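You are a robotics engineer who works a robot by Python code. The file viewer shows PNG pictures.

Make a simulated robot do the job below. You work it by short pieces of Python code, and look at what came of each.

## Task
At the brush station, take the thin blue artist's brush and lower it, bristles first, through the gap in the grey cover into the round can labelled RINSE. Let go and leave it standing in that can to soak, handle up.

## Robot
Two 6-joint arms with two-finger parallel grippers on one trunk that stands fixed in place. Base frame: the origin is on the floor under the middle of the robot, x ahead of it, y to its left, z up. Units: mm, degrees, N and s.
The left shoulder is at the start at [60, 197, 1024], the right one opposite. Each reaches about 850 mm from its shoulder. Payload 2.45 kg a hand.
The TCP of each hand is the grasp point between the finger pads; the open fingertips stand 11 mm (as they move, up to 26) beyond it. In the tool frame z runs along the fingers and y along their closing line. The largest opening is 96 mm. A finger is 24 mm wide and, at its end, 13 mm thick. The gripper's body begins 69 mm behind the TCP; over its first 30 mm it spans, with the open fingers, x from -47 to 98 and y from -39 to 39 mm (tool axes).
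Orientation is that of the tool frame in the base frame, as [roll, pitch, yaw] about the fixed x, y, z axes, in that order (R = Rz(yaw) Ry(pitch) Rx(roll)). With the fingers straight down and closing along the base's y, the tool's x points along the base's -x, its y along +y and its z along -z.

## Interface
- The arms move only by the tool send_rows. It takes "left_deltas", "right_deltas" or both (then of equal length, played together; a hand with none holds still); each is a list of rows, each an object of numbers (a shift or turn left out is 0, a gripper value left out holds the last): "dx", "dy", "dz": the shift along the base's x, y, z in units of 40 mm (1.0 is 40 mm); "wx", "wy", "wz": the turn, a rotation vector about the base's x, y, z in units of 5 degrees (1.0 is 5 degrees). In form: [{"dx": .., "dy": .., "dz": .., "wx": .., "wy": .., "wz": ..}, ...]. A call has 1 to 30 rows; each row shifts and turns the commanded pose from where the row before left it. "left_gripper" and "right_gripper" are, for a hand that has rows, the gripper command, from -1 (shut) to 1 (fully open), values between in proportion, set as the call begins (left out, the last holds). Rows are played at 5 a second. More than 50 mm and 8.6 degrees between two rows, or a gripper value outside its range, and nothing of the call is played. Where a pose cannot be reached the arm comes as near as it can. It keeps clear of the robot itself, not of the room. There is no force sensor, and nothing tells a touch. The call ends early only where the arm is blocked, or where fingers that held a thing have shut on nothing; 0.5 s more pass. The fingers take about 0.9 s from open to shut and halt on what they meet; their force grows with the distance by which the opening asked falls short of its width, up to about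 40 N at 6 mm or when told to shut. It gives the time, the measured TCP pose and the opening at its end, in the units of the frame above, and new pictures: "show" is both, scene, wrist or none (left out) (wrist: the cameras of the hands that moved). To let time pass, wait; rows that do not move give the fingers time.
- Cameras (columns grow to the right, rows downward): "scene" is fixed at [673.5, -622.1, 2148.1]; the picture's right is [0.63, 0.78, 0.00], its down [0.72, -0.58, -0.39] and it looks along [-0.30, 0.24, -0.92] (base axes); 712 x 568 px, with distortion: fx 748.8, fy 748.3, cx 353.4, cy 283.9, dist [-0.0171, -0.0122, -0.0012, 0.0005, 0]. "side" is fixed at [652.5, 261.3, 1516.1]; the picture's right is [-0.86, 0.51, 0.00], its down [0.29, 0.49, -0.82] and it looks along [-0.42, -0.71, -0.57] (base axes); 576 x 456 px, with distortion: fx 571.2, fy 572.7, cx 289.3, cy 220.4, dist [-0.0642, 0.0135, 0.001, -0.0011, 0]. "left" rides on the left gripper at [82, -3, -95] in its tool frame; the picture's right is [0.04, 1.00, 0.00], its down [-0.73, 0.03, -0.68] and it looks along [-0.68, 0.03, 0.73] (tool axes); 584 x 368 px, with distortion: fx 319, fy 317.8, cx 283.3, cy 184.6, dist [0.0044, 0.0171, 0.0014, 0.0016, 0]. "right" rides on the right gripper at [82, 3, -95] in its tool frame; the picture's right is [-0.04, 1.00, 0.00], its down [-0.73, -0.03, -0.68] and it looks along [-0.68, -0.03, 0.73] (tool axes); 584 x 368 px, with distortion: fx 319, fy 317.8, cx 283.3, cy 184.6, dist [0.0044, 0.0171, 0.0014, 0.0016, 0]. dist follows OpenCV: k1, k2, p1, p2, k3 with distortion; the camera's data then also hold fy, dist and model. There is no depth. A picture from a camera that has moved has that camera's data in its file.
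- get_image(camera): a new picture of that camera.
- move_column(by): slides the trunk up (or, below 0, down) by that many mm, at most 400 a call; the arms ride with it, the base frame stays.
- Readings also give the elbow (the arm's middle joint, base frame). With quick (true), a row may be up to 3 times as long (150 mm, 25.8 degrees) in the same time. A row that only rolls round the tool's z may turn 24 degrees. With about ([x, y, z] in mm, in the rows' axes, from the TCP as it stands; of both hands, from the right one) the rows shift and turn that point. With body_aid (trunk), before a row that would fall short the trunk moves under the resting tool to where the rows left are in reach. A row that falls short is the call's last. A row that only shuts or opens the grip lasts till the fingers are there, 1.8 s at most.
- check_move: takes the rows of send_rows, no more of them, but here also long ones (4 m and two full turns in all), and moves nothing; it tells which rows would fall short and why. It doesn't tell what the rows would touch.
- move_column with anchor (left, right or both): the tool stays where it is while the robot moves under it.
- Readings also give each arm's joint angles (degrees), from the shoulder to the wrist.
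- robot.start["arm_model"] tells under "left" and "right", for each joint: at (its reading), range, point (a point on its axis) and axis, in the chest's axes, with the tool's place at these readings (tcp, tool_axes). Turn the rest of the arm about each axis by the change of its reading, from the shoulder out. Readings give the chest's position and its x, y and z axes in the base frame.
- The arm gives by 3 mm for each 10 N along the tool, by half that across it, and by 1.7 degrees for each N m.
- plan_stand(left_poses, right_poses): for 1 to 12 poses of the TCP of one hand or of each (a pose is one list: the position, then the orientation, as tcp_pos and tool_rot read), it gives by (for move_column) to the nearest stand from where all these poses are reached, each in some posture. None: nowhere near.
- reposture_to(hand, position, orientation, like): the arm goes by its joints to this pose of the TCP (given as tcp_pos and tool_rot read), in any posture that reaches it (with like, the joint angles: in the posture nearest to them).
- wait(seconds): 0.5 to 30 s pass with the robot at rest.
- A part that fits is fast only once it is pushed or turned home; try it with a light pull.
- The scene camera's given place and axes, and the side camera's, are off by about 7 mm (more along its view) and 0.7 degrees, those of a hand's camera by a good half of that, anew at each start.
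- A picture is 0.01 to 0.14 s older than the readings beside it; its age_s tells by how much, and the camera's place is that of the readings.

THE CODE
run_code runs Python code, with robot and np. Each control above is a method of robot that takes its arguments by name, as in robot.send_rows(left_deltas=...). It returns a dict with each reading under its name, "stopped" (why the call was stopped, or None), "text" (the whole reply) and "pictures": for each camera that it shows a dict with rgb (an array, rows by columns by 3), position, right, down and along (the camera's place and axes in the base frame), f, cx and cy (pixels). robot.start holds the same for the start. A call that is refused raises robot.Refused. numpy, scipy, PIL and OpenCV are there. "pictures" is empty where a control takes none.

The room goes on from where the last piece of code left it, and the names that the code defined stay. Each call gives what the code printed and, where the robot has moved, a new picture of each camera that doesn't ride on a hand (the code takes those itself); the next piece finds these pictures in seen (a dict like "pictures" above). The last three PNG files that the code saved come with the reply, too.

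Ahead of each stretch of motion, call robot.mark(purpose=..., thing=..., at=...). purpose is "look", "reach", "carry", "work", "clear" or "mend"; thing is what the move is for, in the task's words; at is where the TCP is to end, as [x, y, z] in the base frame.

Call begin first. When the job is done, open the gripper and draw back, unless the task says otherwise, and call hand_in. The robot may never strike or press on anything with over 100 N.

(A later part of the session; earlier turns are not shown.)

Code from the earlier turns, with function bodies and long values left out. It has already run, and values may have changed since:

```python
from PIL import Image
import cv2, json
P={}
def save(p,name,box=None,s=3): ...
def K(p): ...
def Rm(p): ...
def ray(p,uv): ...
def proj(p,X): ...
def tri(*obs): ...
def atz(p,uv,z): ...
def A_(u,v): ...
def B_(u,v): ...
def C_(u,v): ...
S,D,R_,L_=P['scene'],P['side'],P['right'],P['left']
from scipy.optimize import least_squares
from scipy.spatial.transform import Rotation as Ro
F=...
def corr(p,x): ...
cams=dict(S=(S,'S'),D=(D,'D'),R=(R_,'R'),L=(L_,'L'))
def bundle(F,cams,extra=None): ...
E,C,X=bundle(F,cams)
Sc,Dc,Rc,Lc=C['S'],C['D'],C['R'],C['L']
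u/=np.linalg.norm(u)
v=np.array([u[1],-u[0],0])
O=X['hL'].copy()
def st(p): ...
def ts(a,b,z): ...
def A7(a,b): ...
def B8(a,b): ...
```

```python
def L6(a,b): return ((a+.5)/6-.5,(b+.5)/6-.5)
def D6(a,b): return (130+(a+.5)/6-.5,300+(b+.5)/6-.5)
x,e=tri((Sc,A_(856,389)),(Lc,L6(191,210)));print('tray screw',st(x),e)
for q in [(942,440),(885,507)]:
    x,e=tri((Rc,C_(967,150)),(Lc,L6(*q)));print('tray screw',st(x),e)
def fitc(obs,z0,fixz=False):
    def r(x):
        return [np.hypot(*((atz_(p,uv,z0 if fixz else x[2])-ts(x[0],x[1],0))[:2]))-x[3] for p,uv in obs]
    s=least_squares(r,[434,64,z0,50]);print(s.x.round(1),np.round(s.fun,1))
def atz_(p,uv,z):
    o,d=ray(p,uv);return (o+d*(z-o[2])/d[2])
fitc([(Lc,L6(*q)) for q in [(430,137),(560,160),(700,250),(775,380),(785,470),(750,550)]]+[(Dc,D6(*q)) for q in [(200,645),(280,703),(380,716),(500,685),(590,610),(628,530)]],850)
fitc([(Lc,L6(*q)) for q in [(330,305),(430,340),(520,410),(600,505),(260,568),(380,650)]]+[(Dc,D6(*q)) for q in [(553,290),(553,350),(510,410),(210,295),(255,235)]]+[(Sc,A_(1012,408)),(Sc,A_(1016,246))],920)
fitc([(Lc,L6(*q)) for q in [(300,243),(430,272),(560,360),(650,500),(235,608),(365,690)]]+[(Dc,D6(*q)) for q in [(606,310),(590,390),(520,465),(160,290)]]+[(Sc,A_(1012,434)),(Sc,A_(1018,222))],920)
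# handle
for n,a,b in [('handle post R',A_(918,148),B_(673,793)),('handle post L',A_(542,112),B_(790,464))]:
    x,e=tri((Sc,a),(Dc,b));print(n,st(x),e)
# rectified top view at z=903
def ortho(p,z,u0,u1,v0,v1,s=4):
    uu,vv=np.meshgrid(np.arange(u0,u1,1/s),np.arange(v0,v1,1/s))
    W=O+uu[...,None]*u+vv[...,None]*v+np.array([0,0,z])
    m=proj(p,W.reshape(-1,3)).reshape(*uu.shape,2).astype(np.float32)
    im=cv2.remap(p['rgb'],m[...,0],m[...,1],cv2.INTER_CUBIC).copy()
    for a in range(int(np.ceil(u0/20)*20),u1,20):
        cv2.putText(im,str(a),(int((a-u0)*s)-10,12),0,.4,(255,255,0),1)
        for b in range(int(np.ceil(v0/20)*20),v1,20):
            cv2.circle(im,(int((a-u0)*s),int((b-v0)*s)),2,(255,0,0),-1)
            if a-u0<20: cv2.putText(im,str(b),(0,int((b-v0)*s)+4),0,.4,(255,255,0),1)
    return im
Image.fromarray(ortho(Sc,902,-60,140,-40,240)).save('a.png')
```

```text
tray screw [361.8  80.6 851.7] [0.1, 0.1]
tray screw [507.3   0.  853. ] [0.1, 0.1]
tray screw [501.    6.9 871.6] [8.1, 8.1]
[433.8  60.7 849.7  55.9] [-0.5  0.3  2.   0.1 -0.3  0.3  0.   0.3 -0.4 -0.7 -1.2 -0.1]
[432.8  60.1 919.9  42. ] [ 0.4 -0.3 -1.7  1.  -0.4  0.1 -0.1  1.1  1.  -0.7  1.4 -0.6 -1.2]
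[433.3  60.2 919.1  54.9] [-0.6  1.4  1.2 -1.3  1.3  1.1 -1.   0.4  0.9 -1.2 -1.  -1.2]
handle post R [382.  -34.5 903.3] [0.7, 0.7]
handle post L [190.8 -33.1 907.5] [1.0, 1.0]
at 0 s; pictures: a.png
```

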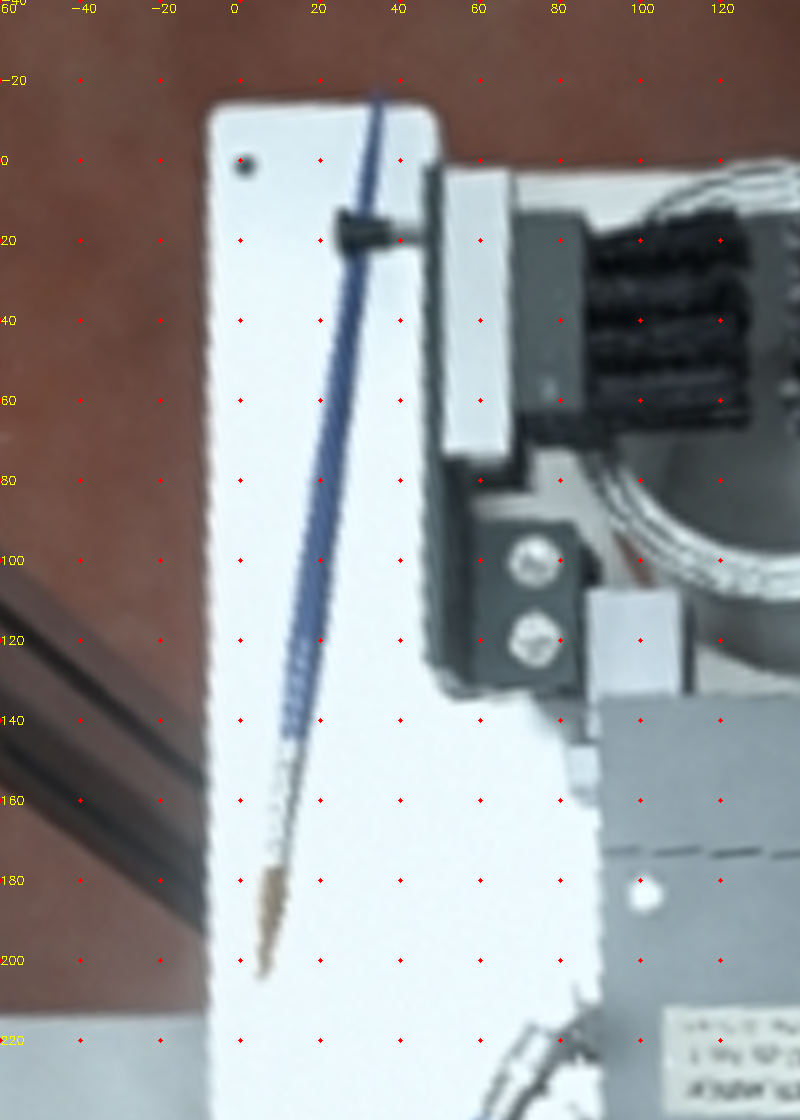

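```python
def Rof(rpy): return Ro.from_euler('xyz',rpy,degrees=True).as_matrix()
def rpy(R): return Ro.from_matrix(R).as_euler('xyz',degrees=True)
rr=robot.get_image(camera='right')
print(rr['text'])
TL=np.array(robot.start['left_tcp_pos']);RL=Rof(robot.start['left_tool_rot'])
def toolpt(p,uv,T,R,x):
    o,d=ray(p,uv);o=R.T@(o-T);d=R.T@d
    return (o+d*(x-o[0])/d[0]).round(1)
for n,q in [('knuckle c',(143,428)),('knuckle out',(82,440)),('knuckle c2',(1035,450)),('out2',(1097,470)),('pad tip',(328,252)),('pad tip2',(843,268)),('pad base',(240,418)),('pad base2',(935,433)),('tip outer',(262,262)),('tip outer2',(912,282))]:
    print(n,toolpt(Lc,C_(*q),TL,RL,12))
for n,q in [('pad tip',(356,346)),('pad tip2',(804,360)),('pad base',(287,510)),('pad base2',(882,524))]:
    print(n,toolpt(Lc,C_(*q),TL,RL,-12))
def D4(a,b): return (340+(a+.5)/4-.5,20+(b+.5)/4-.5)
for n,q in [('knuckle c',(540,1018)),('knuckle c2',(122,697)),('tip',(143,905)),('tip out',(113,868))]:
    print(n,toolpt(Dc,D4(*q),TL,RL,-12))
AM=robot.start['arm_model']['right']
def fk(q,chest=np.array([1.4,-.7,1023.1])):
    R=np.eye(3);t=np.zeros(3);pts=[]
    for i in range(7):
        p=np.array(AM['point'][i]);a=np.array(AM['axis'][i]);pts.append(R@p+t+chest)
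        if np.linalg.norm(a)<.5: continue
        Q=Ro.from_rotvec(a/np.linalg.norm(a)*np.radians(q[i]-AM['at'][i])).as_matrix()
        t=R@(p-Q@p)+t;R=R@Q
    return R@np.array(AM['tcp'])+t+chest,R@np.array(AM['tool_axes']).T,pts
def ik(T,R,q0,dz=0):
    ch=np.array([1.4,-.7,1023.1+dz])
    def r(x):
        t,M,_=fk(np.insert(x,2,0),ch);return np.r_[t-T,200*Ro.from_matrix(M@R.T).as_rotvec()]
    s=least_squares(r,np.delete(q0,2));q=np.insert(s.x,2,0);return q,np.linalg.norm(s.fun),fk(q,ch)[2]
b=ts(5.5,205,0)-ts(34.2,-17.4,0);print(np.linalg.norm(b));b/=np.linalg.norm(b)
Z=np.array([0,0,1.])
def handR(h,pitch):
    # fingers point along horizontal h, pitch degrees below the level; camera on top
    a=np.radians(pitch);z=h*np.cos(a)-Z*np.sin(a);x=h*np.sin(a)+Z*np.cos(a)
    return np.stack([x,np.cross(z,x),z],1)
def graspR(b,t):
    a=np.radians(t);z=-Z*np.cos(a)+b*np.sin(a);x=-b*np.cos(a)-Z*np.sin(a)
    return np.stack([x,np.cross(z,x),z],1)
q0=np.array(robot.start['right_joint angles'])
for t in (0,10,20):
    Rg=graspR(b,t);q,e,pts=ik(ts(21,85,902)-23*Rg[:,2],Rg,q0);print(t,rpy(Rg).round(1),q.round(1),round(e,2),pts[3].round())
qg=q
for yaw in (-60,-45,-20,0,20,45,70,90,120):
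    h=np.array([np.cos(np.radians(yaw)),np.sin(np.radians(yaw)),0])
    for z in (975,1090):
        Ri=handR(h,18);q,e,pts=ik(ts(445,98,z)-23*Ri[:,2],Ri,qg);print(yaw,z,q.round(1),round(e,2),pts[3].round(),pts[5].round())
```

```text
taken
knuckle c [ 12.  -61.5 -35.5]
knuckle out [ 12.  -68.3 -37.9]
knuckle c2 [ 12.   65.4 -34.5]
out2 [ 12.   72.2 -37.8]
pad tip [ 12.  -48.9  11. ]
pad tip2 [12.  52.5 12.1]
pad base [ 12.  -49.2 -33.1]
pad base2 [ 12.   52.1 -31.8]
tip outer [ 12.  -60.    6.7]
tip outer2 [12.  64.6  8. ]
pad tip [-12.  -47.8  11. ]
pad tip2 [-12.   51.6  11.3]
pad base [-12.  -48.9 -32. ]
pad base2 [-12.   53.4 -31.5]
knuckle c [-12.   64.1 -38.8]
knuckle c2 [-12.  -57.2 -40.9]
tip [-12.  -44.    5.4]
tip out [-12.  -55.2   2.4]
224.24417495221581
0 [180.    0.  127.7] [ 65.1   9.1   0.  103.  -10.9  50.1  -7.2] 0.0 [  98. -384. 1303.]
10 [180.   10.  127.7] [ 67.    3.6   0.  113.   -8.4  35.5 -10.2] 0.0 [  83. -360. 1319.]
20 [180.   20.  127.7] [ 69.5  -0.6   0.  122.5  -1.   20.2 -18.7] 0.0 [  72. -341. 1329.]
-60 975 [ -15.8   36.7    0.   123.3 -101.6   85.3  -29.5] 0.0 [ 281. -224. 1278.] [ 407. -103. 1051.]
-60 1090 [-21.7  22.7   0.  117.3 -94.8  85.3 -49.7] 0.0 [ 211. -243. 1323.] [ 407. -103. 1166.]
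-45 975 [-12.   30.1   0.  135.4 241.3  79.4 -26.7] 0.0 [ 255. -252. 1294.] [ 359. -140. 1051.]
-45 1090 [-19.1  13.6   0.  128.9 253.2  73.3 -49.8] 0.0 [ 168. -272. 1335.] [ 359. -140. 1166.]
-20 975 [  3.8  19.6   0.  147.5 202.3  67.7 -24.1] 0.0 [ 206. -311. 1306.] [ 305. -225. 1051.]
-20 1090 [ -5.4  -0.5   0.  140.  223.   46.4 -45.9] 0.0 [  93. -310. 1340.] [ 305. -225. 1166.]
0 975 [ 21.6  14.    0.  145.9 161.8  53.8 -14.6] 0.0 [ 168. -346. 1307.] [ 291. -304. 1051.]
0 1090 [ 12.7  -5.7   0.  138.5 166.4  26.5 -10.6] 0.0 [  63. -314. 1341.] [ 291. -304. 1166.]
20 975 [ 34.2  14.6   0.  134.7 116.5  48.3   9.3] 0.0 [ 159. -369. 1298.] [ 305. -384. 1051.]
20 1090 [ 27.4  -2.1   0.  128.3  98.7  36.5  40. ] 0.0 [  82. -323. 1336.] [ 305. -384. 1166.]
45 975 [ 39.5  22.5   0.  113.   74.3  59.9  35.7] 0.0 [ 185. -395. 1267.] [ 359. -469. 1051.]
45 1090 [ 34.7   9.9   0.  107.3  66.9  62.4  57. ] 0.0 [ 137. -358. 1311.] [ 359. -469. 1166.]
70 975 [37.8 35.2  0.  86.1 51.9 81.7 48.7] 0.0 [ 236. -412. 1216.] [ 444. -523. 1051.]
70 1090 [33.9 25.6  0.  80.  52.2 88.4 63.2] 0.0 [ 208. -389. 1260.] [ 444. -523. 1166.]
90 975 [ 33.8  48.5   0.   59.6  42.2 103.   54.2] 0.0 [ 289. -408. 1156.] [ 523. -537. 1051.]
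90 1090 [ 30.3  41.6   0.   51.1  47.  111.6  68. ] 0.0 [ 276. -394. 1195.] [ 523. -537. 1166.]
120 975 [ 26.7  71.7   0.   13.2  38.  136.4  60. ] 26.59 [ 355. -361. 1041.] [ 606. -500. 1055.]
120 1090 [ 24.1  62.2   0.   13.2  49.6 139.9  74.5] 39.52 [ 346. -361. 1098.] [ 590. -500. 1160.]
at 0 s; pictures: none, as the robot has not moved
```

```python
cT=np.array([408.0,-428.3,1131.3]);cR=Rof([180,0,180])
def rows_from(poses):
    rows=[];T,R=cT,cR
    for T2,R2 in poses:
        d=(T2-T)/40;w=np.degrees(Ro.from_matrix(R2@R.T).as_rotvec())/5
        rows.append(dict(zip(['dx','dy','dz','wx','wy','wz'],map(float,np.r_[d,w]))));T,R=T2,R2
    return rows
def ease(s): return s*s*(3-2*s)
def slerp(R0,R1,s): return Ro.from_rotvec(Ro.from_matrix(R1@R0.T).as_rotvec()*s).as_matrix()@R0
def line(T,R,n): return [(cT+(T-cT)*ease(i/n),slerp(cR,R,ease(i/n))) for i in range(1,n+1)]
LOG=[]
def play(poses,w=None,show='wrist'):
    global cT,cR
    kw={} if w is None else dict(right_gripper=float(w/48-1))
    r=robot.send_rows(right_deltas=rows_from(poses),show=show,**kw)
    cT,cR=poses[-1]
    print('stopped',r['stopped'],'cmd',cT.round(1),rpy(cR).round(1));print(r['text'])
    LOG.append((cT,cR,r));return r
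Rg=graspR(b,10)
G=ts(21,85,902)
Tpre=G-Rg[:,2]*(24+65)-3*u
ps=line(Tpre,Rg,13)
ck=robot.check_move(right_deltas=rows_from(ps));print(ck['text'])
robot.mark(purpose='reach',thing="thin blue artist's brush",at=(G-22*Rg[:,2]).tolist())
r=play(ps,20)
W1=r['pictures']['right'];save(W1,'a.png',None,2.5);print({k:v for k,v in W1.items() if k!='rgb'})
```

```text
every row is in reach
stopped None cmd [ 203.  -585.2  989.6] [180.   10.  127.7]
t: 3.8
left_tcp_pos: [370.3, -2.7, 1224.8]
left_tool_rot: [180.0, 0.0, 180.0]
left_grip_width: 96.1
left_joint angles: [-46.9, 24.5, 0.0, 64.5, -14.0, 105.5, 44.9]
left_elbow: [177.8, 178.3, 1340.0]
right_tcp_pos: [203.2, -585.6, 990.0]
right_tool_rot: [179.8, 9.9, 127.9]
right_grip_width: 19.7
right_joint angles: [66.6, -3.7, 0.0, 108.5, -6.6, 47.3, -12.3]
right_elbow: [66.2, -327.3, 1337.2]
right joints allow a turn about the tool's z of: [180.0, -160.0]
trunk travel left (down, up): [-499.0, 91.0]
chest position: [1.2, -0.6, 1023.1]
chest axes: [[1.0, 0.0002, -0.0003], [-0.0002, 1.0, 0.0], [0.0003, 0.0, 1.0]]
{'position': array([ 145.8, -507.8, 1069.8]), 'right': array([0.8123, 0.5832, 0.0099]), 'down': array([ 0.3469, -0.4967,  0.7956]), 'along': array([ 0.4689, -0.6428, -0.6057]), 'f': 319.0, 'cx': 283.3, 'cy': 184.6, 'fy': 317.8, 'dist': array([0.0044, 0.0171, 0.0014, 0.0016, 0.    ]), 'model': 'radial', 'age_s': 0.038}
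at 4 s; pictures: scene, side, a.png
```

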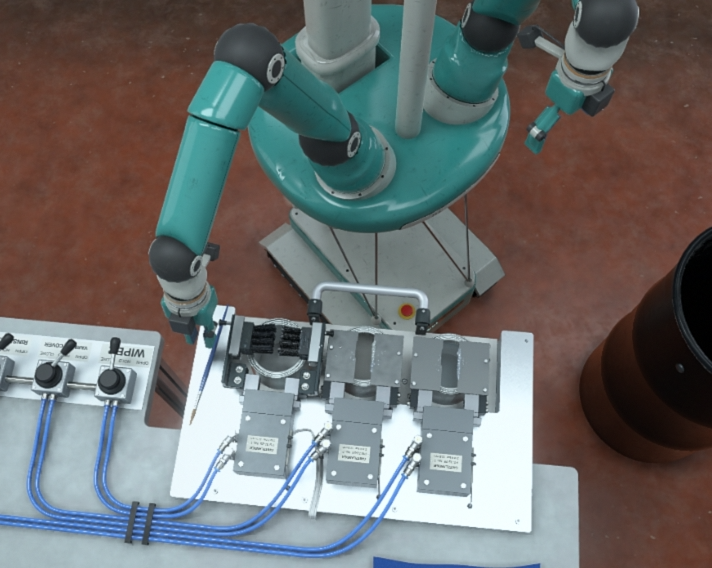

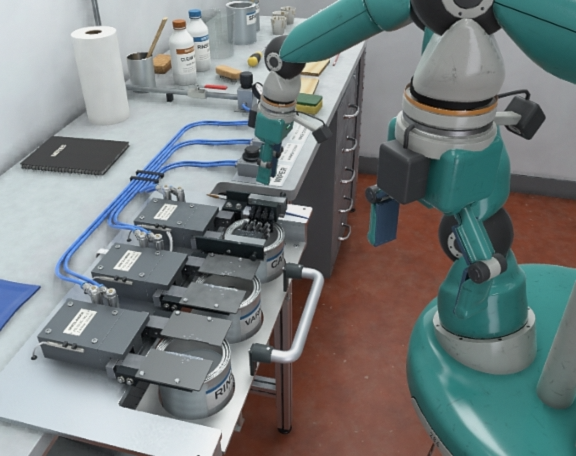

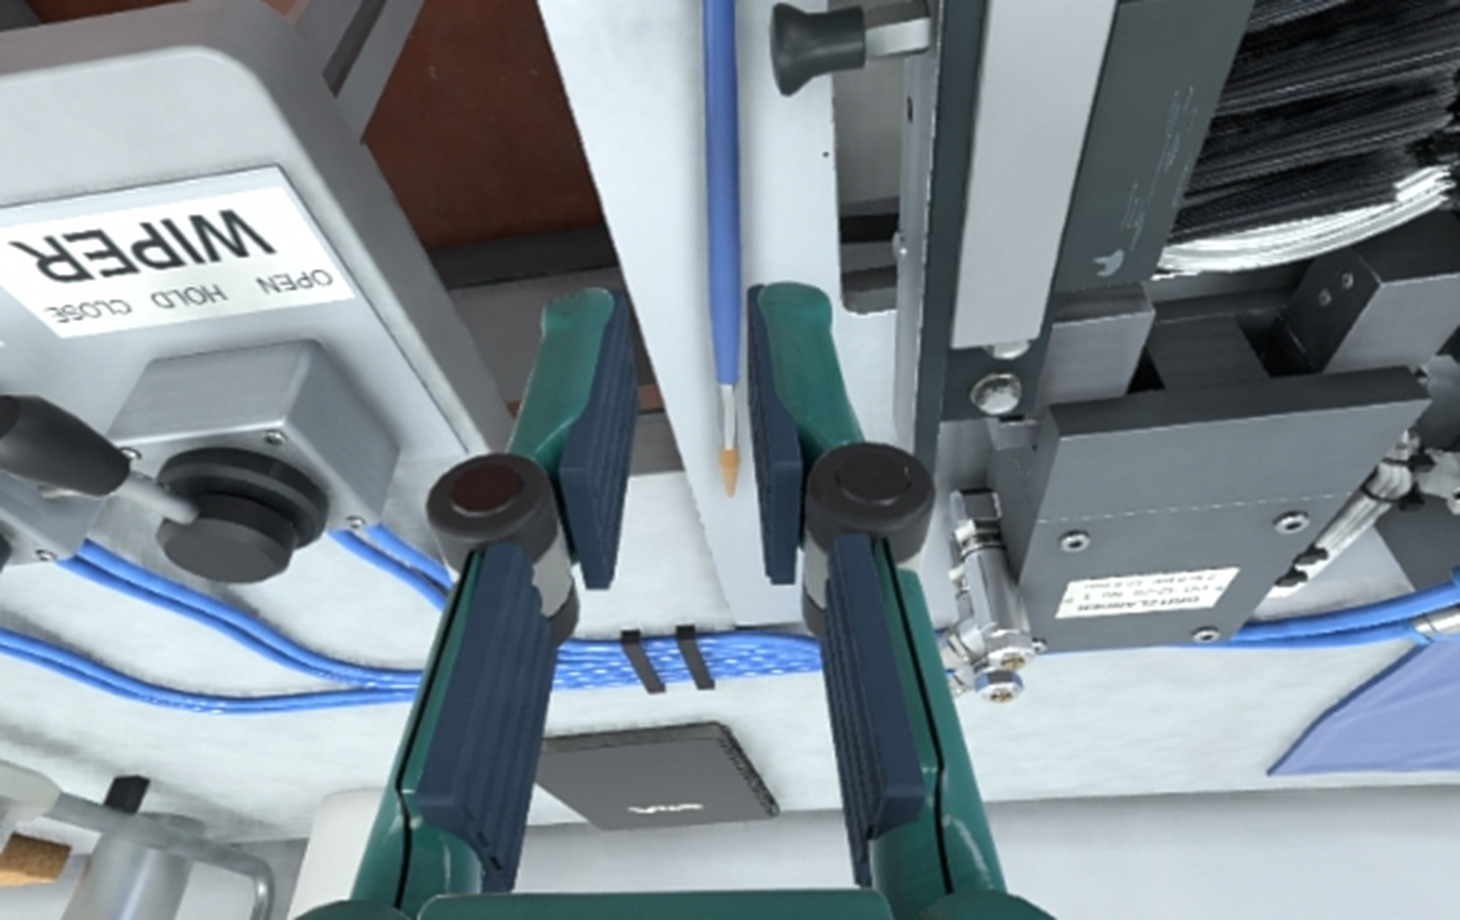

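```python
def W_(a,b): return ((a+.5)/2.5-.5,(b+.5)/2.5-.5)
cams['W']=(W1,'R')
F['g11']['W']=W_(1074,541);F['g12']['W']=W_(1290,522);F['g14']['W']=W_(1205,635);F['tip']['W']=W_(730,497)
F['s2']=dict(S=A7(472,632),D=B8(311,276),W=W_(996,393))
F['bo']=dict(S=A7(415,443),D=B8(487,188),W=W_(951,348))
F['bi']=dict(S=A7(476,449),D=B8(467,222),W=W_(1039,339))
F['fer']=dict(S=A7(215,708),W=W_(727,383))
E,C,X=bundle(F,cams)
T1=np.array(r['right_tcp_pos']);R1=Rof(r['right_tool_rot'])
print('cam in tool',R1.T@(W1['position']-T1))
for n,q,x in [('tipL',(626,291),12),('tipR',(749,287),12),('baseL',(585,468),12),('baseR',(776,472),12),('baseL-',(609,588),-12),('baseR-',(770,583),-12),('kL',(427,505),12),('kR',(935,492),12)]:
    print(n,toolpt(C['W'],W_(*q),T1,R1,x),toolpt(W1,W_(*q),T1,R1,x))
save(W1,'a.png',(190,90,380,250),6)
save(seen['side'],'b.png',(220,120,330,230),9)
```

```text
S [-2.6   1.94  1.39 -0.42 -0.56  0.64]
D [ 1.72 -3.77  4.34  0.52 -0.08  0.31]
R [ 4.61 -0.11  2.61  0.15  0.1   0.  ]
L [-2.25  1.03  0.93  0.1  -0.05 -0.13]
r1 [ 443.4 -322.5  938.3] {'S': [0.3, 0.2], 'D': [0.1, -0.1], 'R': [0.1, -0.1], 'L': [-0.2, 0.2]}
r2 [ 478.3 -357.5  938.7] {'S': [0.3, -0.2], 'D': [-0.0, 0.0], 'R': [-0.2, -0.1]}
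r3 [ 525.5 -239.4  938.8] {'S': [-0.4, -0.0], 'D': [0.0, 0.1], 'R': [-0.0, 0.1], 'L': [0.1, 0.0]}
r4 [ 560.9 -274.8  938.9] {'S': [0.0, 0.3], 'D': [0.1, -0.0], 'L': [0.1, -0.2]}
hR [ 539.3 -148.5  901.6] {'S': [0.1, 0.2], 'R': [0.1, -0.2], 'L': [-0.1, 0.1]}
v3 [ 422.9 -342.9  938.6] {'S': [-0.0, -0.0], 'D': [0.1, -0.0], 'R': [-0.0, 0.1]}
v4 [ 458.2 -377.9  938.7] {'S': [0.1, 0.1], 'D': [-0.0, -0.0], 'R': [0.0, -0.1]}
v2 [ 377.7 -458.9  938.7] {'S': [0.1, 0.2], 'D': [0.2, -0.1]}
g31 [ 559.8 -396.6  946.8] {'S': [0.2, -0.1], 'R': [-0.0, -0.2], 'D': [-0.3, -0.1]}
g32 [ 600.6 -356.1  946.4] {'S': [-0.1, 0.0], 'R': [0.2, 0.3], 'L': [-0.1, -0.1]}
g33 [ 611.8 -448.6  946.7] {'S': [-0.1, 0.0], 'R': [0.1, 0.0]}
g34 [ 652.2 -407.8  946.9] {'S': [-0.2, 0.0], 'R': [-0.0, 0.0], 'L': [0.2, -0.0]}
g21 [ 456.8 -500.1  946.8] {'S': [-0.0, -0.0], 'R': [0.1, -0.1], 'D': [-0.2, -0.0]}
g22 [ 497.2 -459.4  946.6] {'S': [-0.2, -0.1], 'R': [-0.0, 0.3], 'D': [0.2, 0.1]}
g23 [ 508.5 -552.2  946.5] {'S': [-0.3, -0.1], 'R': [0.1, 0.2], 'D': [-0.0, -0.2]}
g24 [ 549.  -510.8  946.8] {'S': [-0.1, -0.0], 'R': [-0.0, 0.1], 'D': [0.0, 0.2]}
g12 [ 393.  -564.2  946.8] {'S': [-0.0, 0.2], 'R': [0.1, -0.2], 'D': [-0.1, -0.1], 'W': [0.0, 0.1]}
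g14 [ 445.1 -615.8  946.8] {'S': [0.0, 0.0], 'R': [-0.1, 0.0], 'D': [0.0, -0.0], 'W': [0.1, -0.2]}
g11 [ 352.4 -604.5  947. ] {'S': [0.2, 0.1], 'D': [0.1, 0.2], 'W': [-0.1, 0.0]}
g13 [ 404.7 -656.8  946.8] {'S': [0.0, 0.1], 'D': [0.1, -0.0]}
hL [ 141.8 -546.6  901.7] {'S': [-0.0, 0.0], 'D': [0.0, 0.1]}
tip [ 290.9 -685.8  909.4] {'S': [0.0, 0.2], 'D': [0.1, -0.4], 'W': [0.1, -0.1]}
end [ 153.5 -510.4  903.3] {'S': [-0.1, -0.2], 'D': [-0.2, 0.1]}
p4 [ 748.2 -370.7  901.8] {'S': [0.5, -0.2], 'R': [-0.5, -0.3]}
p3 [ 608.8 -509.3  901.5] {'S': [-0.0, -0.2], 'R': [-0.1, 0.2]}
s2 [ 288.5 -579.9  941.2] {'S': [0.2, -0.2], 'D': [0.1, 0.4], 'W': [-0.1, 0.2]}
bo [ 249.2 -564.7  961.8] {'S': [-0.2, 0.0], 'D': [-0.0, -0.0], 'W': [0.0, -0.0]}
bi [ 260.2 -553.8  962.2] {'S': [0.3, -0.0], 'D': [-0.1, -0.2], 'W': [-0.1, -0.0]}
fer [ 254.4 -638.8  911. ] {'S': [-0.3, -0.0], 'W': [0.1, -0.0]}
cam in tool [ 81.49157585   2.83035741 -95.21949455]
tipL [12.  -8.9 22.5] [ 12.  -14.   23.1]
tipR [12.  11.4 22.4] [12.   6.7 22.9]
baseL [ 12.  -10.8 -20.2] [ 12.  -15.9 -20.6]
baseR [ 12.  13. -22.] [ 12.    8.5 -22.4]
baseL- [-12.  -10.7 -20.3] [-12.  -15.8 -21.2]
baseR- [-12.   12.7 -20.1] [-12.    8.1 -21. ]
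kL [ 12.  -29.3 -26. ] [ 12.  -34.9 -26.5]
kR [ 12.   31.5 -26.2] [ 12.   27.4 -26.7]
at 4 s; pictures: a.png, b.png
```

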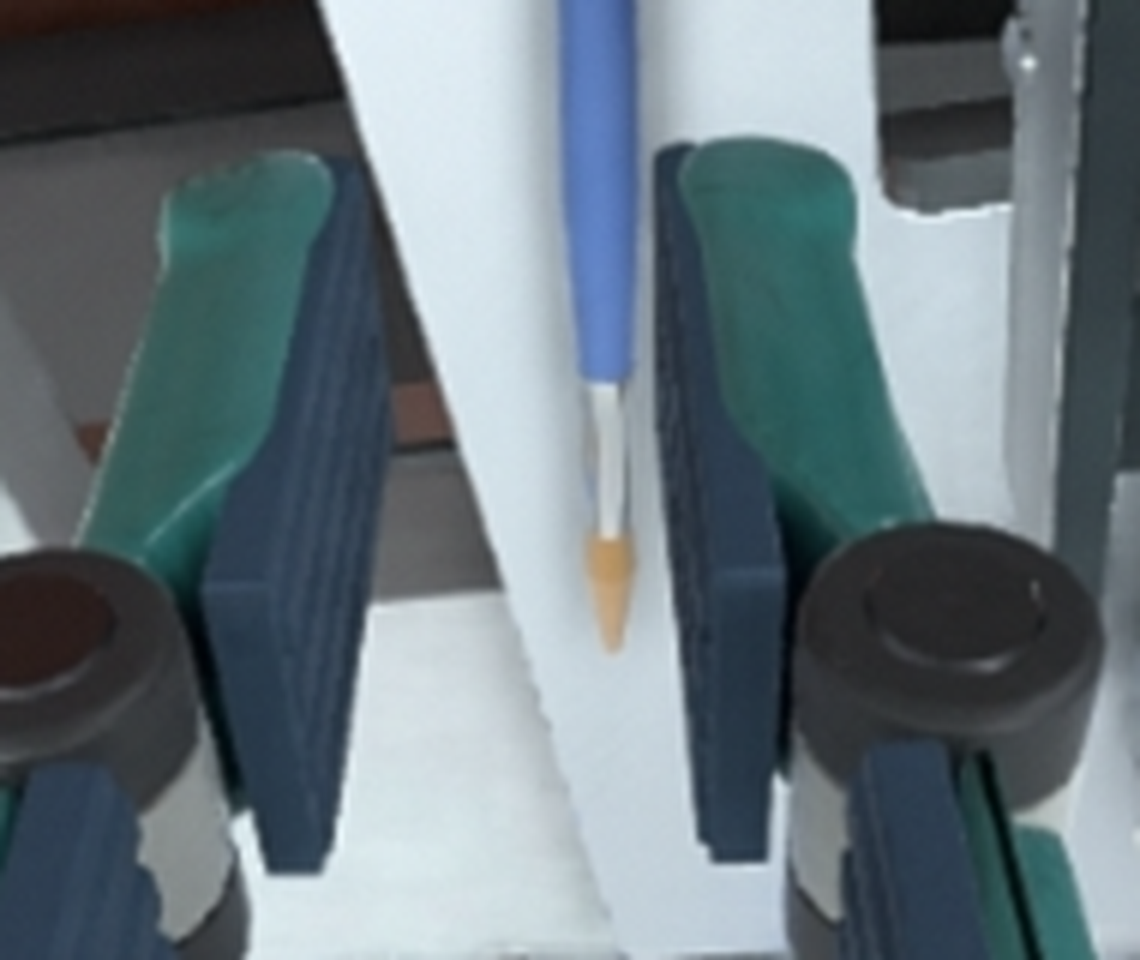

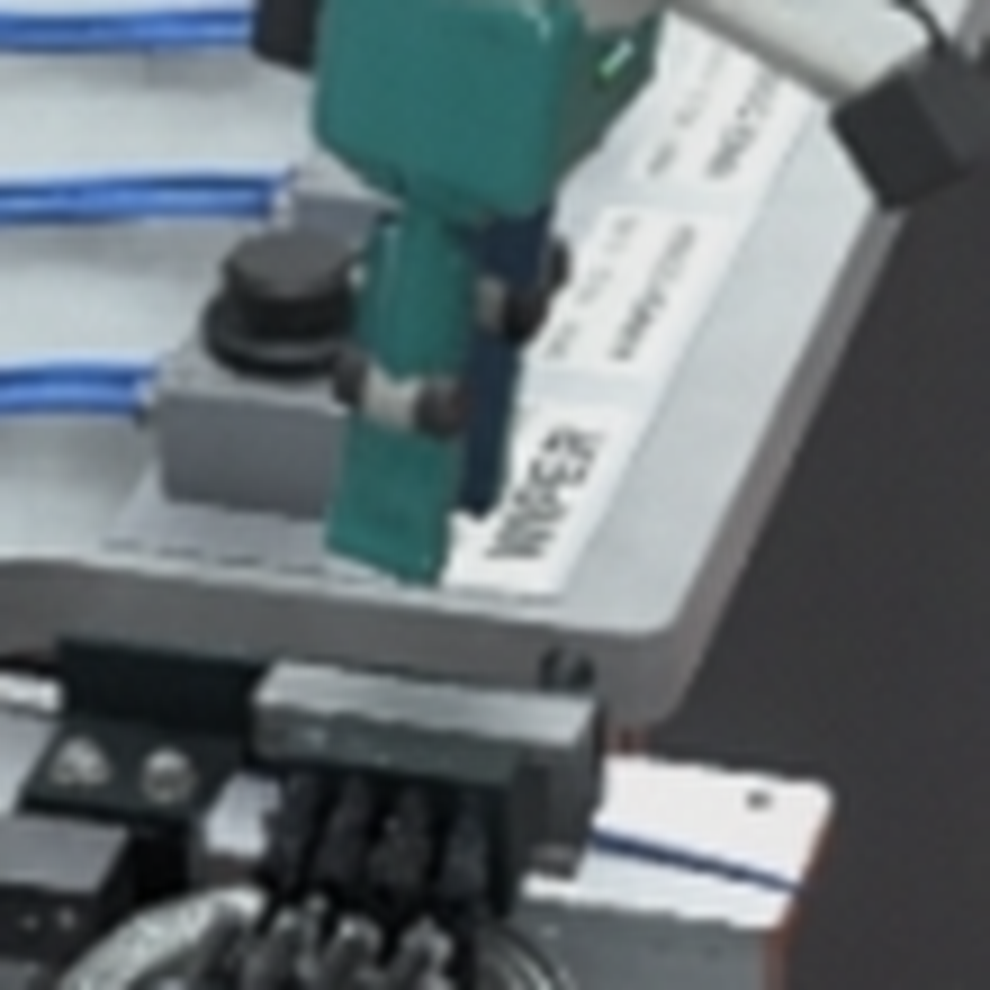

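```python
def W6(a,b): return (190+(a+.5)/6-.5,90+(b+.5)/6-.5)
def toolof(p,side='R'):
    # tool pose implied by the camera's stated pose
    Mc=R1.T@Rm(W1) if side=='R' else RL.T@Rm(L_)
    pc=R1.T@(W1['position']-T1) if side=='R' else np.array([81.5,-2.83,-95.2])
    R=Rm(p)@Mc.T;return p['position']-R@pc,R
T0,R0=toolof(R_);TL0,RL0=toolof(L_,'L');print(T0,rpy(R0),TL0)
def tp(p,uv,T,R,x):
    o,d=ray(p,uv);o=R.T@(o-T);d=R.T@d
    return (o+d*(x-o[0])/d[0])
pairs=[('W',W6(352,156),W6(656,150),12,None),('W',W6(330,872),W6(708,860),-12,None),('W',W6(275,586),W6(718,570),12,None),('W',W_(427,505),W_(935,492),12,None),
('R',C_(288,283),C_(812,264),12,11),('R',C_(326,377),C_(787,362),-12,11),('R',C_(70,480),C_(1023,458),13,None),
('L',C_(333,252),C_(840,267),12,11),('L',C_(356,346),C_(804,360),-12,11)]
TT={'W':(T1,R1),'R':(T0,R0),'L':(TL0,RL0)}
def extra(E,C,X,pr=False):
    r=[]
    for c,a,b_,x,z in pairs:
        p=tp(C[c],a,*TT[c],x);q=tp(C[c],b_,*TT[c],x)
        if pr: print(c,p.round(1),q.round(1))
        r.append((p[1]+q[1])/2/0.4)
        if z: r.append(((p[2]+q[2])/2-z)/1.0)
    return r
E,C,X=bundle(F,cams,extra);extra(E,C,X,True)
Sc,Dc,Rc,Lc,Wc=[C[k] for k in 'SDRLW']
u=X['hR']-X['hL'];u[2]=0;u/=np.linalg.norm(u);v=np.array([u[1],-u[0],0]);O=X['hL'].copy();O[2]=0
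zp=X['hL'][2]
im=W1['rgb'].astype(float)
for row in (5,30,55,80,100,120,145):
    s=(im[row,270:305,2]-im[row,270:305,0]);m=np.clip((s-25)/(s.max()*0.8-25),0,1);c=270+(m*np.arange(35)).sum()/m.sum()
    p=atz_(Wc,(c,row),zp+4.3);wd=m.sum()/319*((p-Wc['position'])@Wc['along'])
    print(row,round(c,1),p.round(1),st(p),round(wd,1),(R1.T@(p-T1)).round(1))
for q in [(937,30),(915,470),(772,50)]: print(st(atz_(Wc,W_(*q),zp+59)))
def D9(a,b): return (220+(a+.5)/9-.5,120+(b+.5)/9-.5)
for q in [(328,548),(437,587)]:
    o,d=ray(Dc,D9(*q));o=R1.T@(o-T1);d=R1.T@d;print('finger outer tip',o+d*(21-o[1])/d[1])
```

```text
[ 407.4228072  -427.65001904 1129.74980315] [ 1.79929870e+02 -9.97360981e-02 -1.79950161e+02] [ 370.18870841   -4.06574836 1225.01209377]
S [-3.6   2.85  4.62 -0.44 -0.55  0.72]
D [ 0.54 -2.88  6.89  0.46  0.    0.32]
R [ 3.66 -2.64  4.62  0.15  0.06  0.08]
L [-4.25  0.93  2.48  0.26  0.03  0.05]
r1 [ 442.9 -323.6  935.5] {'S': [0.2, 0.2], 'D': [0.1, -0.2], 'R': [0.1, -0.1], 'L': [-0.1, 0.1]}
r2 [ 477.7 -358.5  935.8] {'S': [0.2, -0.2], 'D': [-0.0, 0.0], 'R': [-0.2, -0.0]}
r3 [ 525.1 -240.7  935.9] {'S': [-0.5, -0.0], 'D': [0.0, 0.1], 'R': [-0.0, 0.2], 'L': [0.2, -0.1]}
r4 [ 560.5 -276.1  936. ] {'S': [0.0, 0.3], 'D': [0.1, -0.0], 'L': [0.1, -0.2]}
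hR [ 539.1 -149.7  898.7] {'S': [0.1, 0.2], 'R': [0.1, -0.1], 'L': [-0.1, 0.0]}
v3 [ 422.4 -343.9  935.7] {'S': [-0.0, -0.1], 'D': [0.1, -0.0], 'R': [-0.0, 0.1]}
v4 [ 457.6 -379.   935.7] {'S': [0.0, 0.0], 'D': [-0.0, -0.1], 'R': [0.0, -0.0]}
v2 [ 377.1 -459.8  935.8] {'S': [0.1, 0.2], 'D': [0.2, -0.1]}
g31 [ 559.2 -397.8  943.7] {'S': [0.2, -0.1], 'R': [-0.0, -0.2], 'D': [-0.2, -0.1]}
g32 [ 600.  -357.3  943.4] {'S': [-0.2, 0.0], 'R': [0.2, 0.3], 'L': [-0.1, -0.1]}
g33 [ 611.1 -449.8  943.6] {'S': [-0.1, 0.1], 'R': [0.1, 0.0]}
g34 [ 651.6 -409.   943.8] {'S': [-0.2, 0.0], 'R': [-0.0, -0.0], 'L': [0.1, 0.1]}
g21 [ 456.1 -501.1  943.7] {'S': [-0.0, -0.0], 'R': [0.1, -0.1], 'D': [-0.2, 0.0]}
g22 [ 496.6 -460.5  943.6] {'S': [-0.2, -0.1], 'R': [-0.0, 0.3], 'D': [0.2, 0.1]}
g23 [ 507.7 -553.2  943.4] {'S': [-0.3, -0.1], 'R': [0.1, 0.2], 'D': [-0.0, -0.2]}
g24 [ 548.3 -511.9  943.8] {'S': [-0.2, -0.0], 'R': [-0.0, 0.1], 'D': [0.0, 0.2]}
g12 [ 392.3 -565.1  943.7] {'S': [0.0, 0.2], 'R': [0.1, -0.2], 'D': [-0.1, -0.1], 'W': [0.0, 0.1]}
g14 [ 444.3 -616.7  943.7] {'S': [0.0, 0.0], 'R': [-0.1, 0.0], 'D': [0.0, -0.0], 'W': [0.1, -0.2]}
g11 [ 351.6 -605.3  943.9] {'S': [0.2, 0.1], 'D': [0.1, 0.2], 'W': [-0.1, 0.0]}
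g13 [ 403.8 -657.6  943.7] {'S': [0.1, 0.1], 'D': [0.2, -0.0]}
hL [ 141.1 -547.2  898.7] {'S': [-0.0, -0.0], 'D': [-0.0, 0.0]}
tip [ 290.  -686.5  906.2] {'S': [0.1, 0.2], 'D': [0.1, -0.4], 'W': [0.0, -0.1]}
end [ 152.9 -511.   900.2] {'S': [-0.1, -0.3], 'D': [-0.3, 0.1]}
p4 [ 747.5 -372.1  898.8] {'S': [0.5, -0.2], 'R': [-0.5, -0.3]}
p3 [ 608.  -510.5  898.5] {'S': [-0.0, -0.2], 'R': [-0.1, 0.2]}
s2 [ 287.8 -580.6  938.1] {'S': [0.2, -0.2], 'D': [0.1, 0.4], 'W': [-0.1, 0.2]}
bo [ 248.4 -565.4  958.6] {'S': [-0.2, 0.0], 'D': [-0.0, -0.0], 'W': [0.0, -0.0]}
bi [ 259.4 -554.4  959. ] {'S': [0.3, -0.0], 'D': [-0.1, -0.2], 'W': [-0.1, -0.0]}
fer [ 253.6 -639.5  907.9] {'S': [-0.2, -0.0], 'W': [0.1, -0.0]}
W [ 12.  -10.8  27.1] [12.  10.3 26.4]
W [-12.  -11.4 -16.7] [-12.   11.7 -16.5]
W [ 12.  -11.3 -16.6] [ 12.   11.9 -16.4]
W [ 12.  -30.6 -22.2] [ 12.   30.7 -22.5]
R [ 12.  -49.6  10.9] [12.  49.6 11.1]
R [-12.  -49.2  10. ] [-12.   49.3  10.3]
R [ 13.  -63.6 -36.1] [ 13.   62.7 -36.6]
L [ 12.  -48.8  10.7] [12.  49.  11.5]
L [-12.  -48.9  11.3] [-12.   48.9  11.2]
5 287.0 [ 193.2 -561.4  903. ] [ 26.8  46.9 903. ] 6.0 [39.8  6.7 81.4]
30 287.6 [ 200.6 -571.   903. ] [ 25.3  58.9 903. ] 6.4 [27.9  6.7 83.5]
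55 288.1 [ 209.  -581.8  903. ] [ 23.6  72.5 903. ] 7.0 [14.4  6.6 85.8]
80 288.6 [ 218.6 -594.3  903. ] [ 21.5  88.1 903. ] 7.4 [-1.1  6.5 88.5]
100 289.1 [ 227.3 -605.7  903. ] [ 19.7 102.4 903. ] 7.9 [-15.2   6.4  91. ]
120 290.1 [ 237.5 -618.3  903. ] [ 17.9 118.5 903. ] 8.8 [-31.2   6.6  93.8]
145 290.4 [ 251.7 -637.   903. ] [ 14.8 141.7 903. ] 7.1 [-54.3   6.4  97.8]
[ 57.   30.5 957.7]
[ 58.2 127.6 957.7]
[ 35.7  29.4 957.7]
finger outer tip [-8.59342953 21.         20.86141534]
finger outer tip [16.5435028  21.         20.78797718]
at 4 s; pictures: none, as the robot has not moved
```

```python
for z in (935,945): print('screw',st(atz_(Wc,W_(891,245),z)))
Gb=np.array([218.0,-593.5,902.4])
Tg=Gb-Rg[:,2]*24-1.5*Rg[:,1];Tg[2]=926.2
print(Tg,st(Tg))
n=8;T_=cT.copy();d=Tg-T_;lat=(d@Rg[:,1])*Rg[:,1]
ps=[(T_+(d-lat)*ease(i/n)+lat*ease(i/n),Rg) for i in range(1,n+1)]
robot.mark(purpose='reach',thing="thin blue artist's brush",at=Tg.tolist())
r=play(ps,16)
W2=r['pictures']['right'];save(W2,'a.png',None,2.5);save(W2,'b.png',(190,70,380,230),6)
```

```text
screw [ 55.5  82.1 935. ]
screw [ 53.9  74.1 945. ]
[ 214.26371586 -591.12119652  926.2       ] [ 20.7  82.8 926.2]
stopped None cmd [ 214.3 -591.1  926.2] [180.   10.  127.7]
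t: 5.7
left_tcp_pos: [370.4, -2.8, 1224.8]
left_tool_rot: [180.0, 0.0, 180.0]
left_grip_width: 96.1
left_joint angles: [-46.9, 24.5, 0.0, 64.5, -14.0, 105.5, 44.9]
left_elbow: [177.8, 178.3, 1340.0]
right_tcp_pos: [214.0, -591.3, 927.1]
right_tool_rot: [179.8, 9.8, 127.9]
right_grip_width: 16.2
right_joint angles: [66.6, 3.3, 0.0, 112.3, -8.1, 36.8, -10.3]
right_elbow: [82.4, -358.1, 1321.7]
right joints allow a turn about the tool's z of: [180.0, -160.0]
trunk travel left (down, up): [-499.0, 91.0]
chest position: [1.2, -0.7, 1023.1]
chest axes: [[1.0, 0.0001, -0.0003], [-0.0001, 1.0, 0.0], [0.0003, 0.0, 1.0]]
at 6 s; pictures: scene, side, a.png, b.png
```

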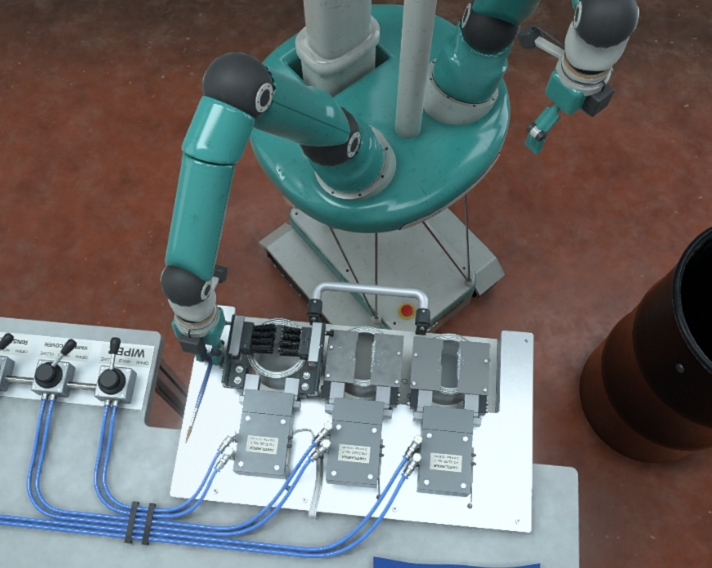

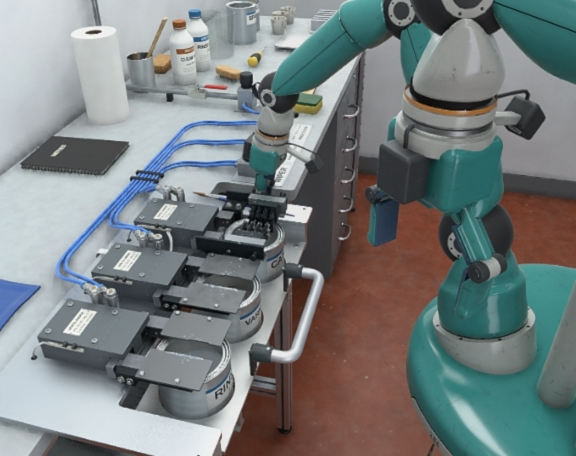

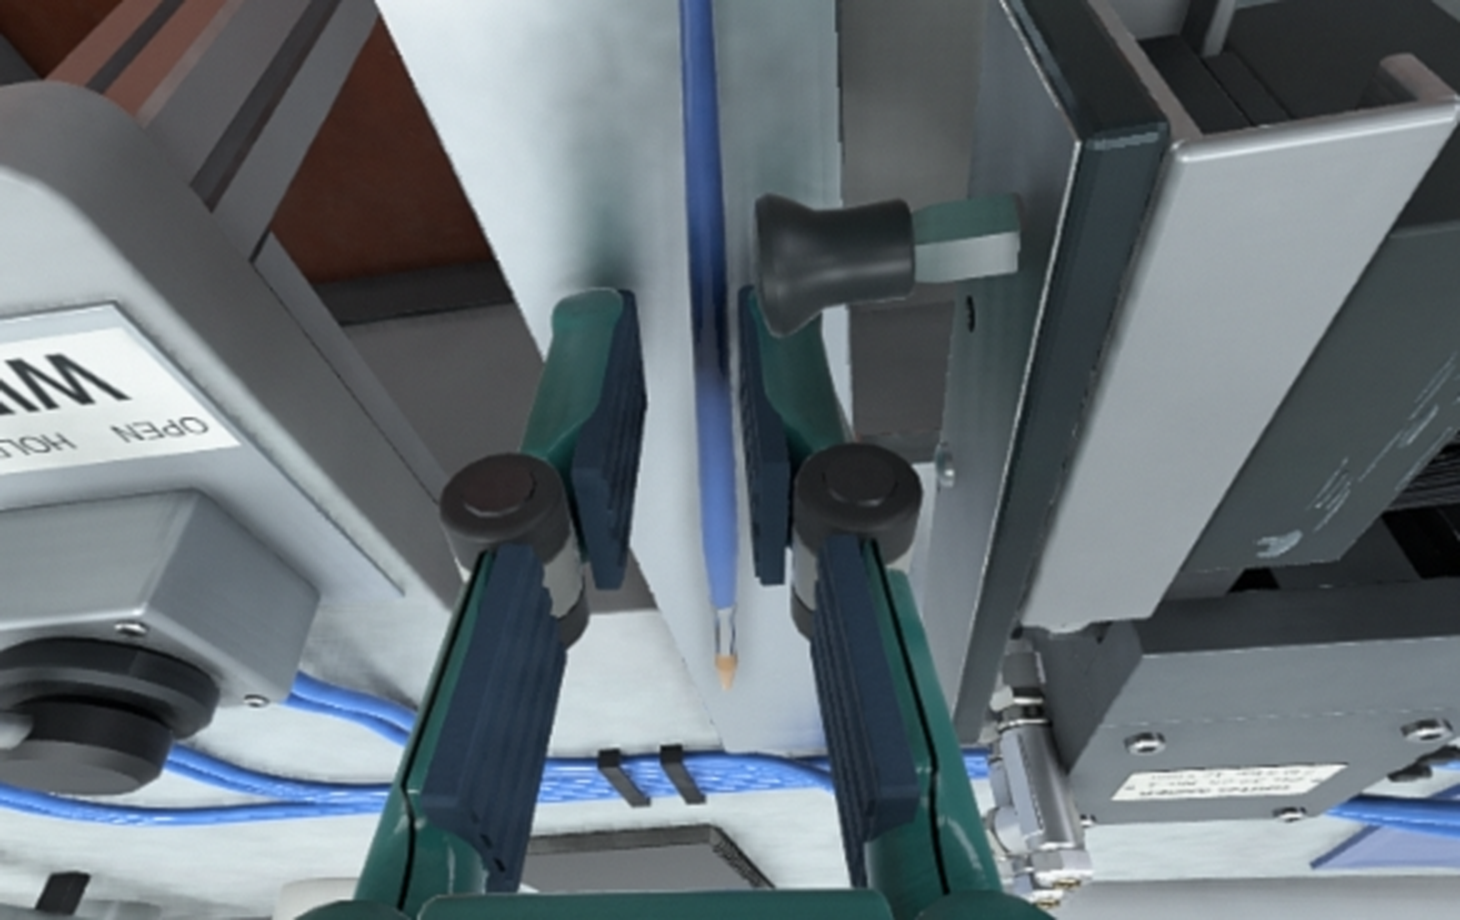

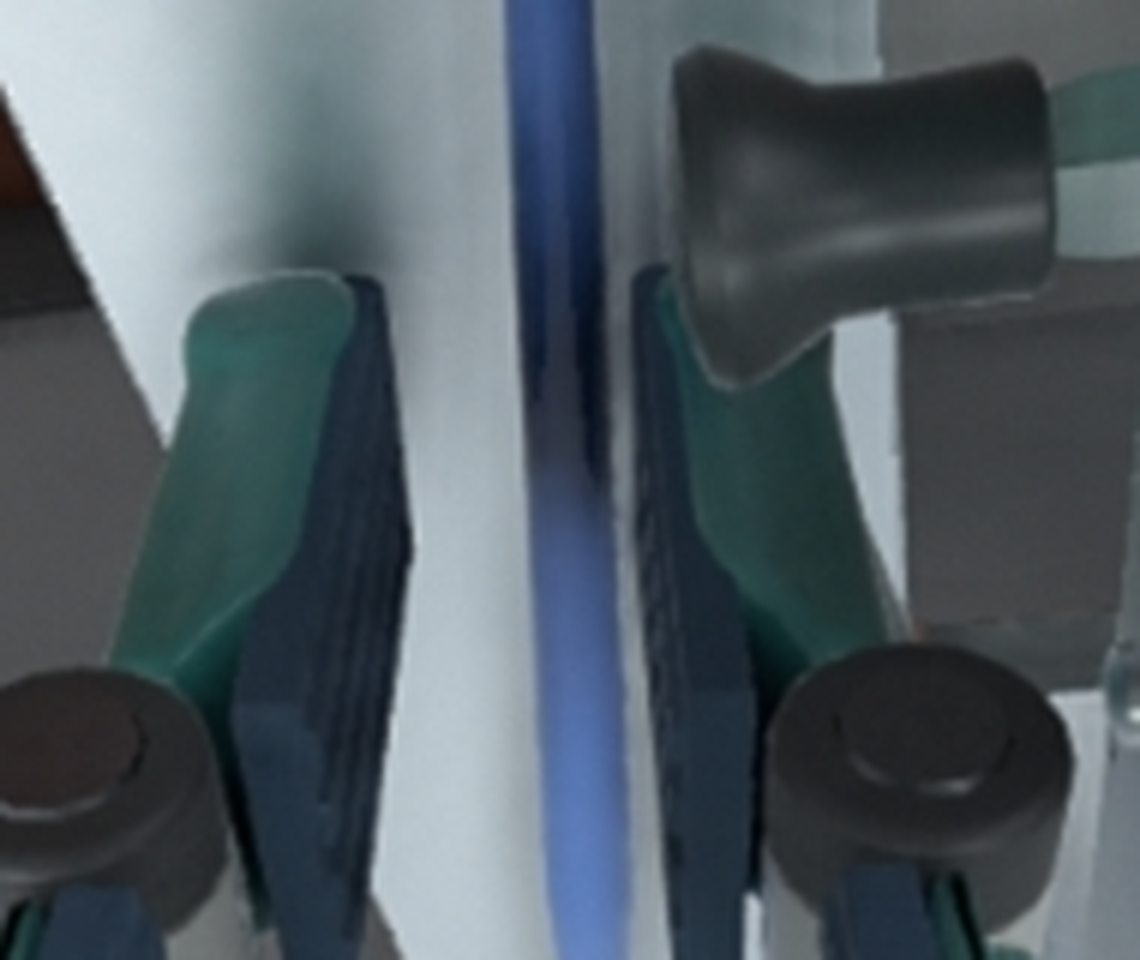

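```python
S2,D2=seen['scene'],seen['side']
a=Image.fromarray(np.hstack([S['rgb'][290:460,160:260],S2['rgb'][290:460,160:260]])).resize((1200,1020),Image.LANCZOS);a.save('a.png')
a=Image.fromarray(np.vstack([D['rgb'][170:235,180:330],D2['rgb'][170:235,180:330]])).resize((1200,1040),Image.LANCZOS);a.save('b.png')
W2c=corr(W2,E['R'])
print('tip',st(atz_(W2c,W_(727,690),905)),'ferrule',st(atz_(W2c,W_(724,607),907.5)))
print(W2['position'],toolof(W2)[0])
```

```text
tip [  6.2 235.4 905. ] ferrule [ 14.3 173.5 907.5]
[ 156.9 -512.3 1008.1] [ 214.35984761 -589.82261761  928.07947556]
at 6 s; pictures: a.png, b.png
```

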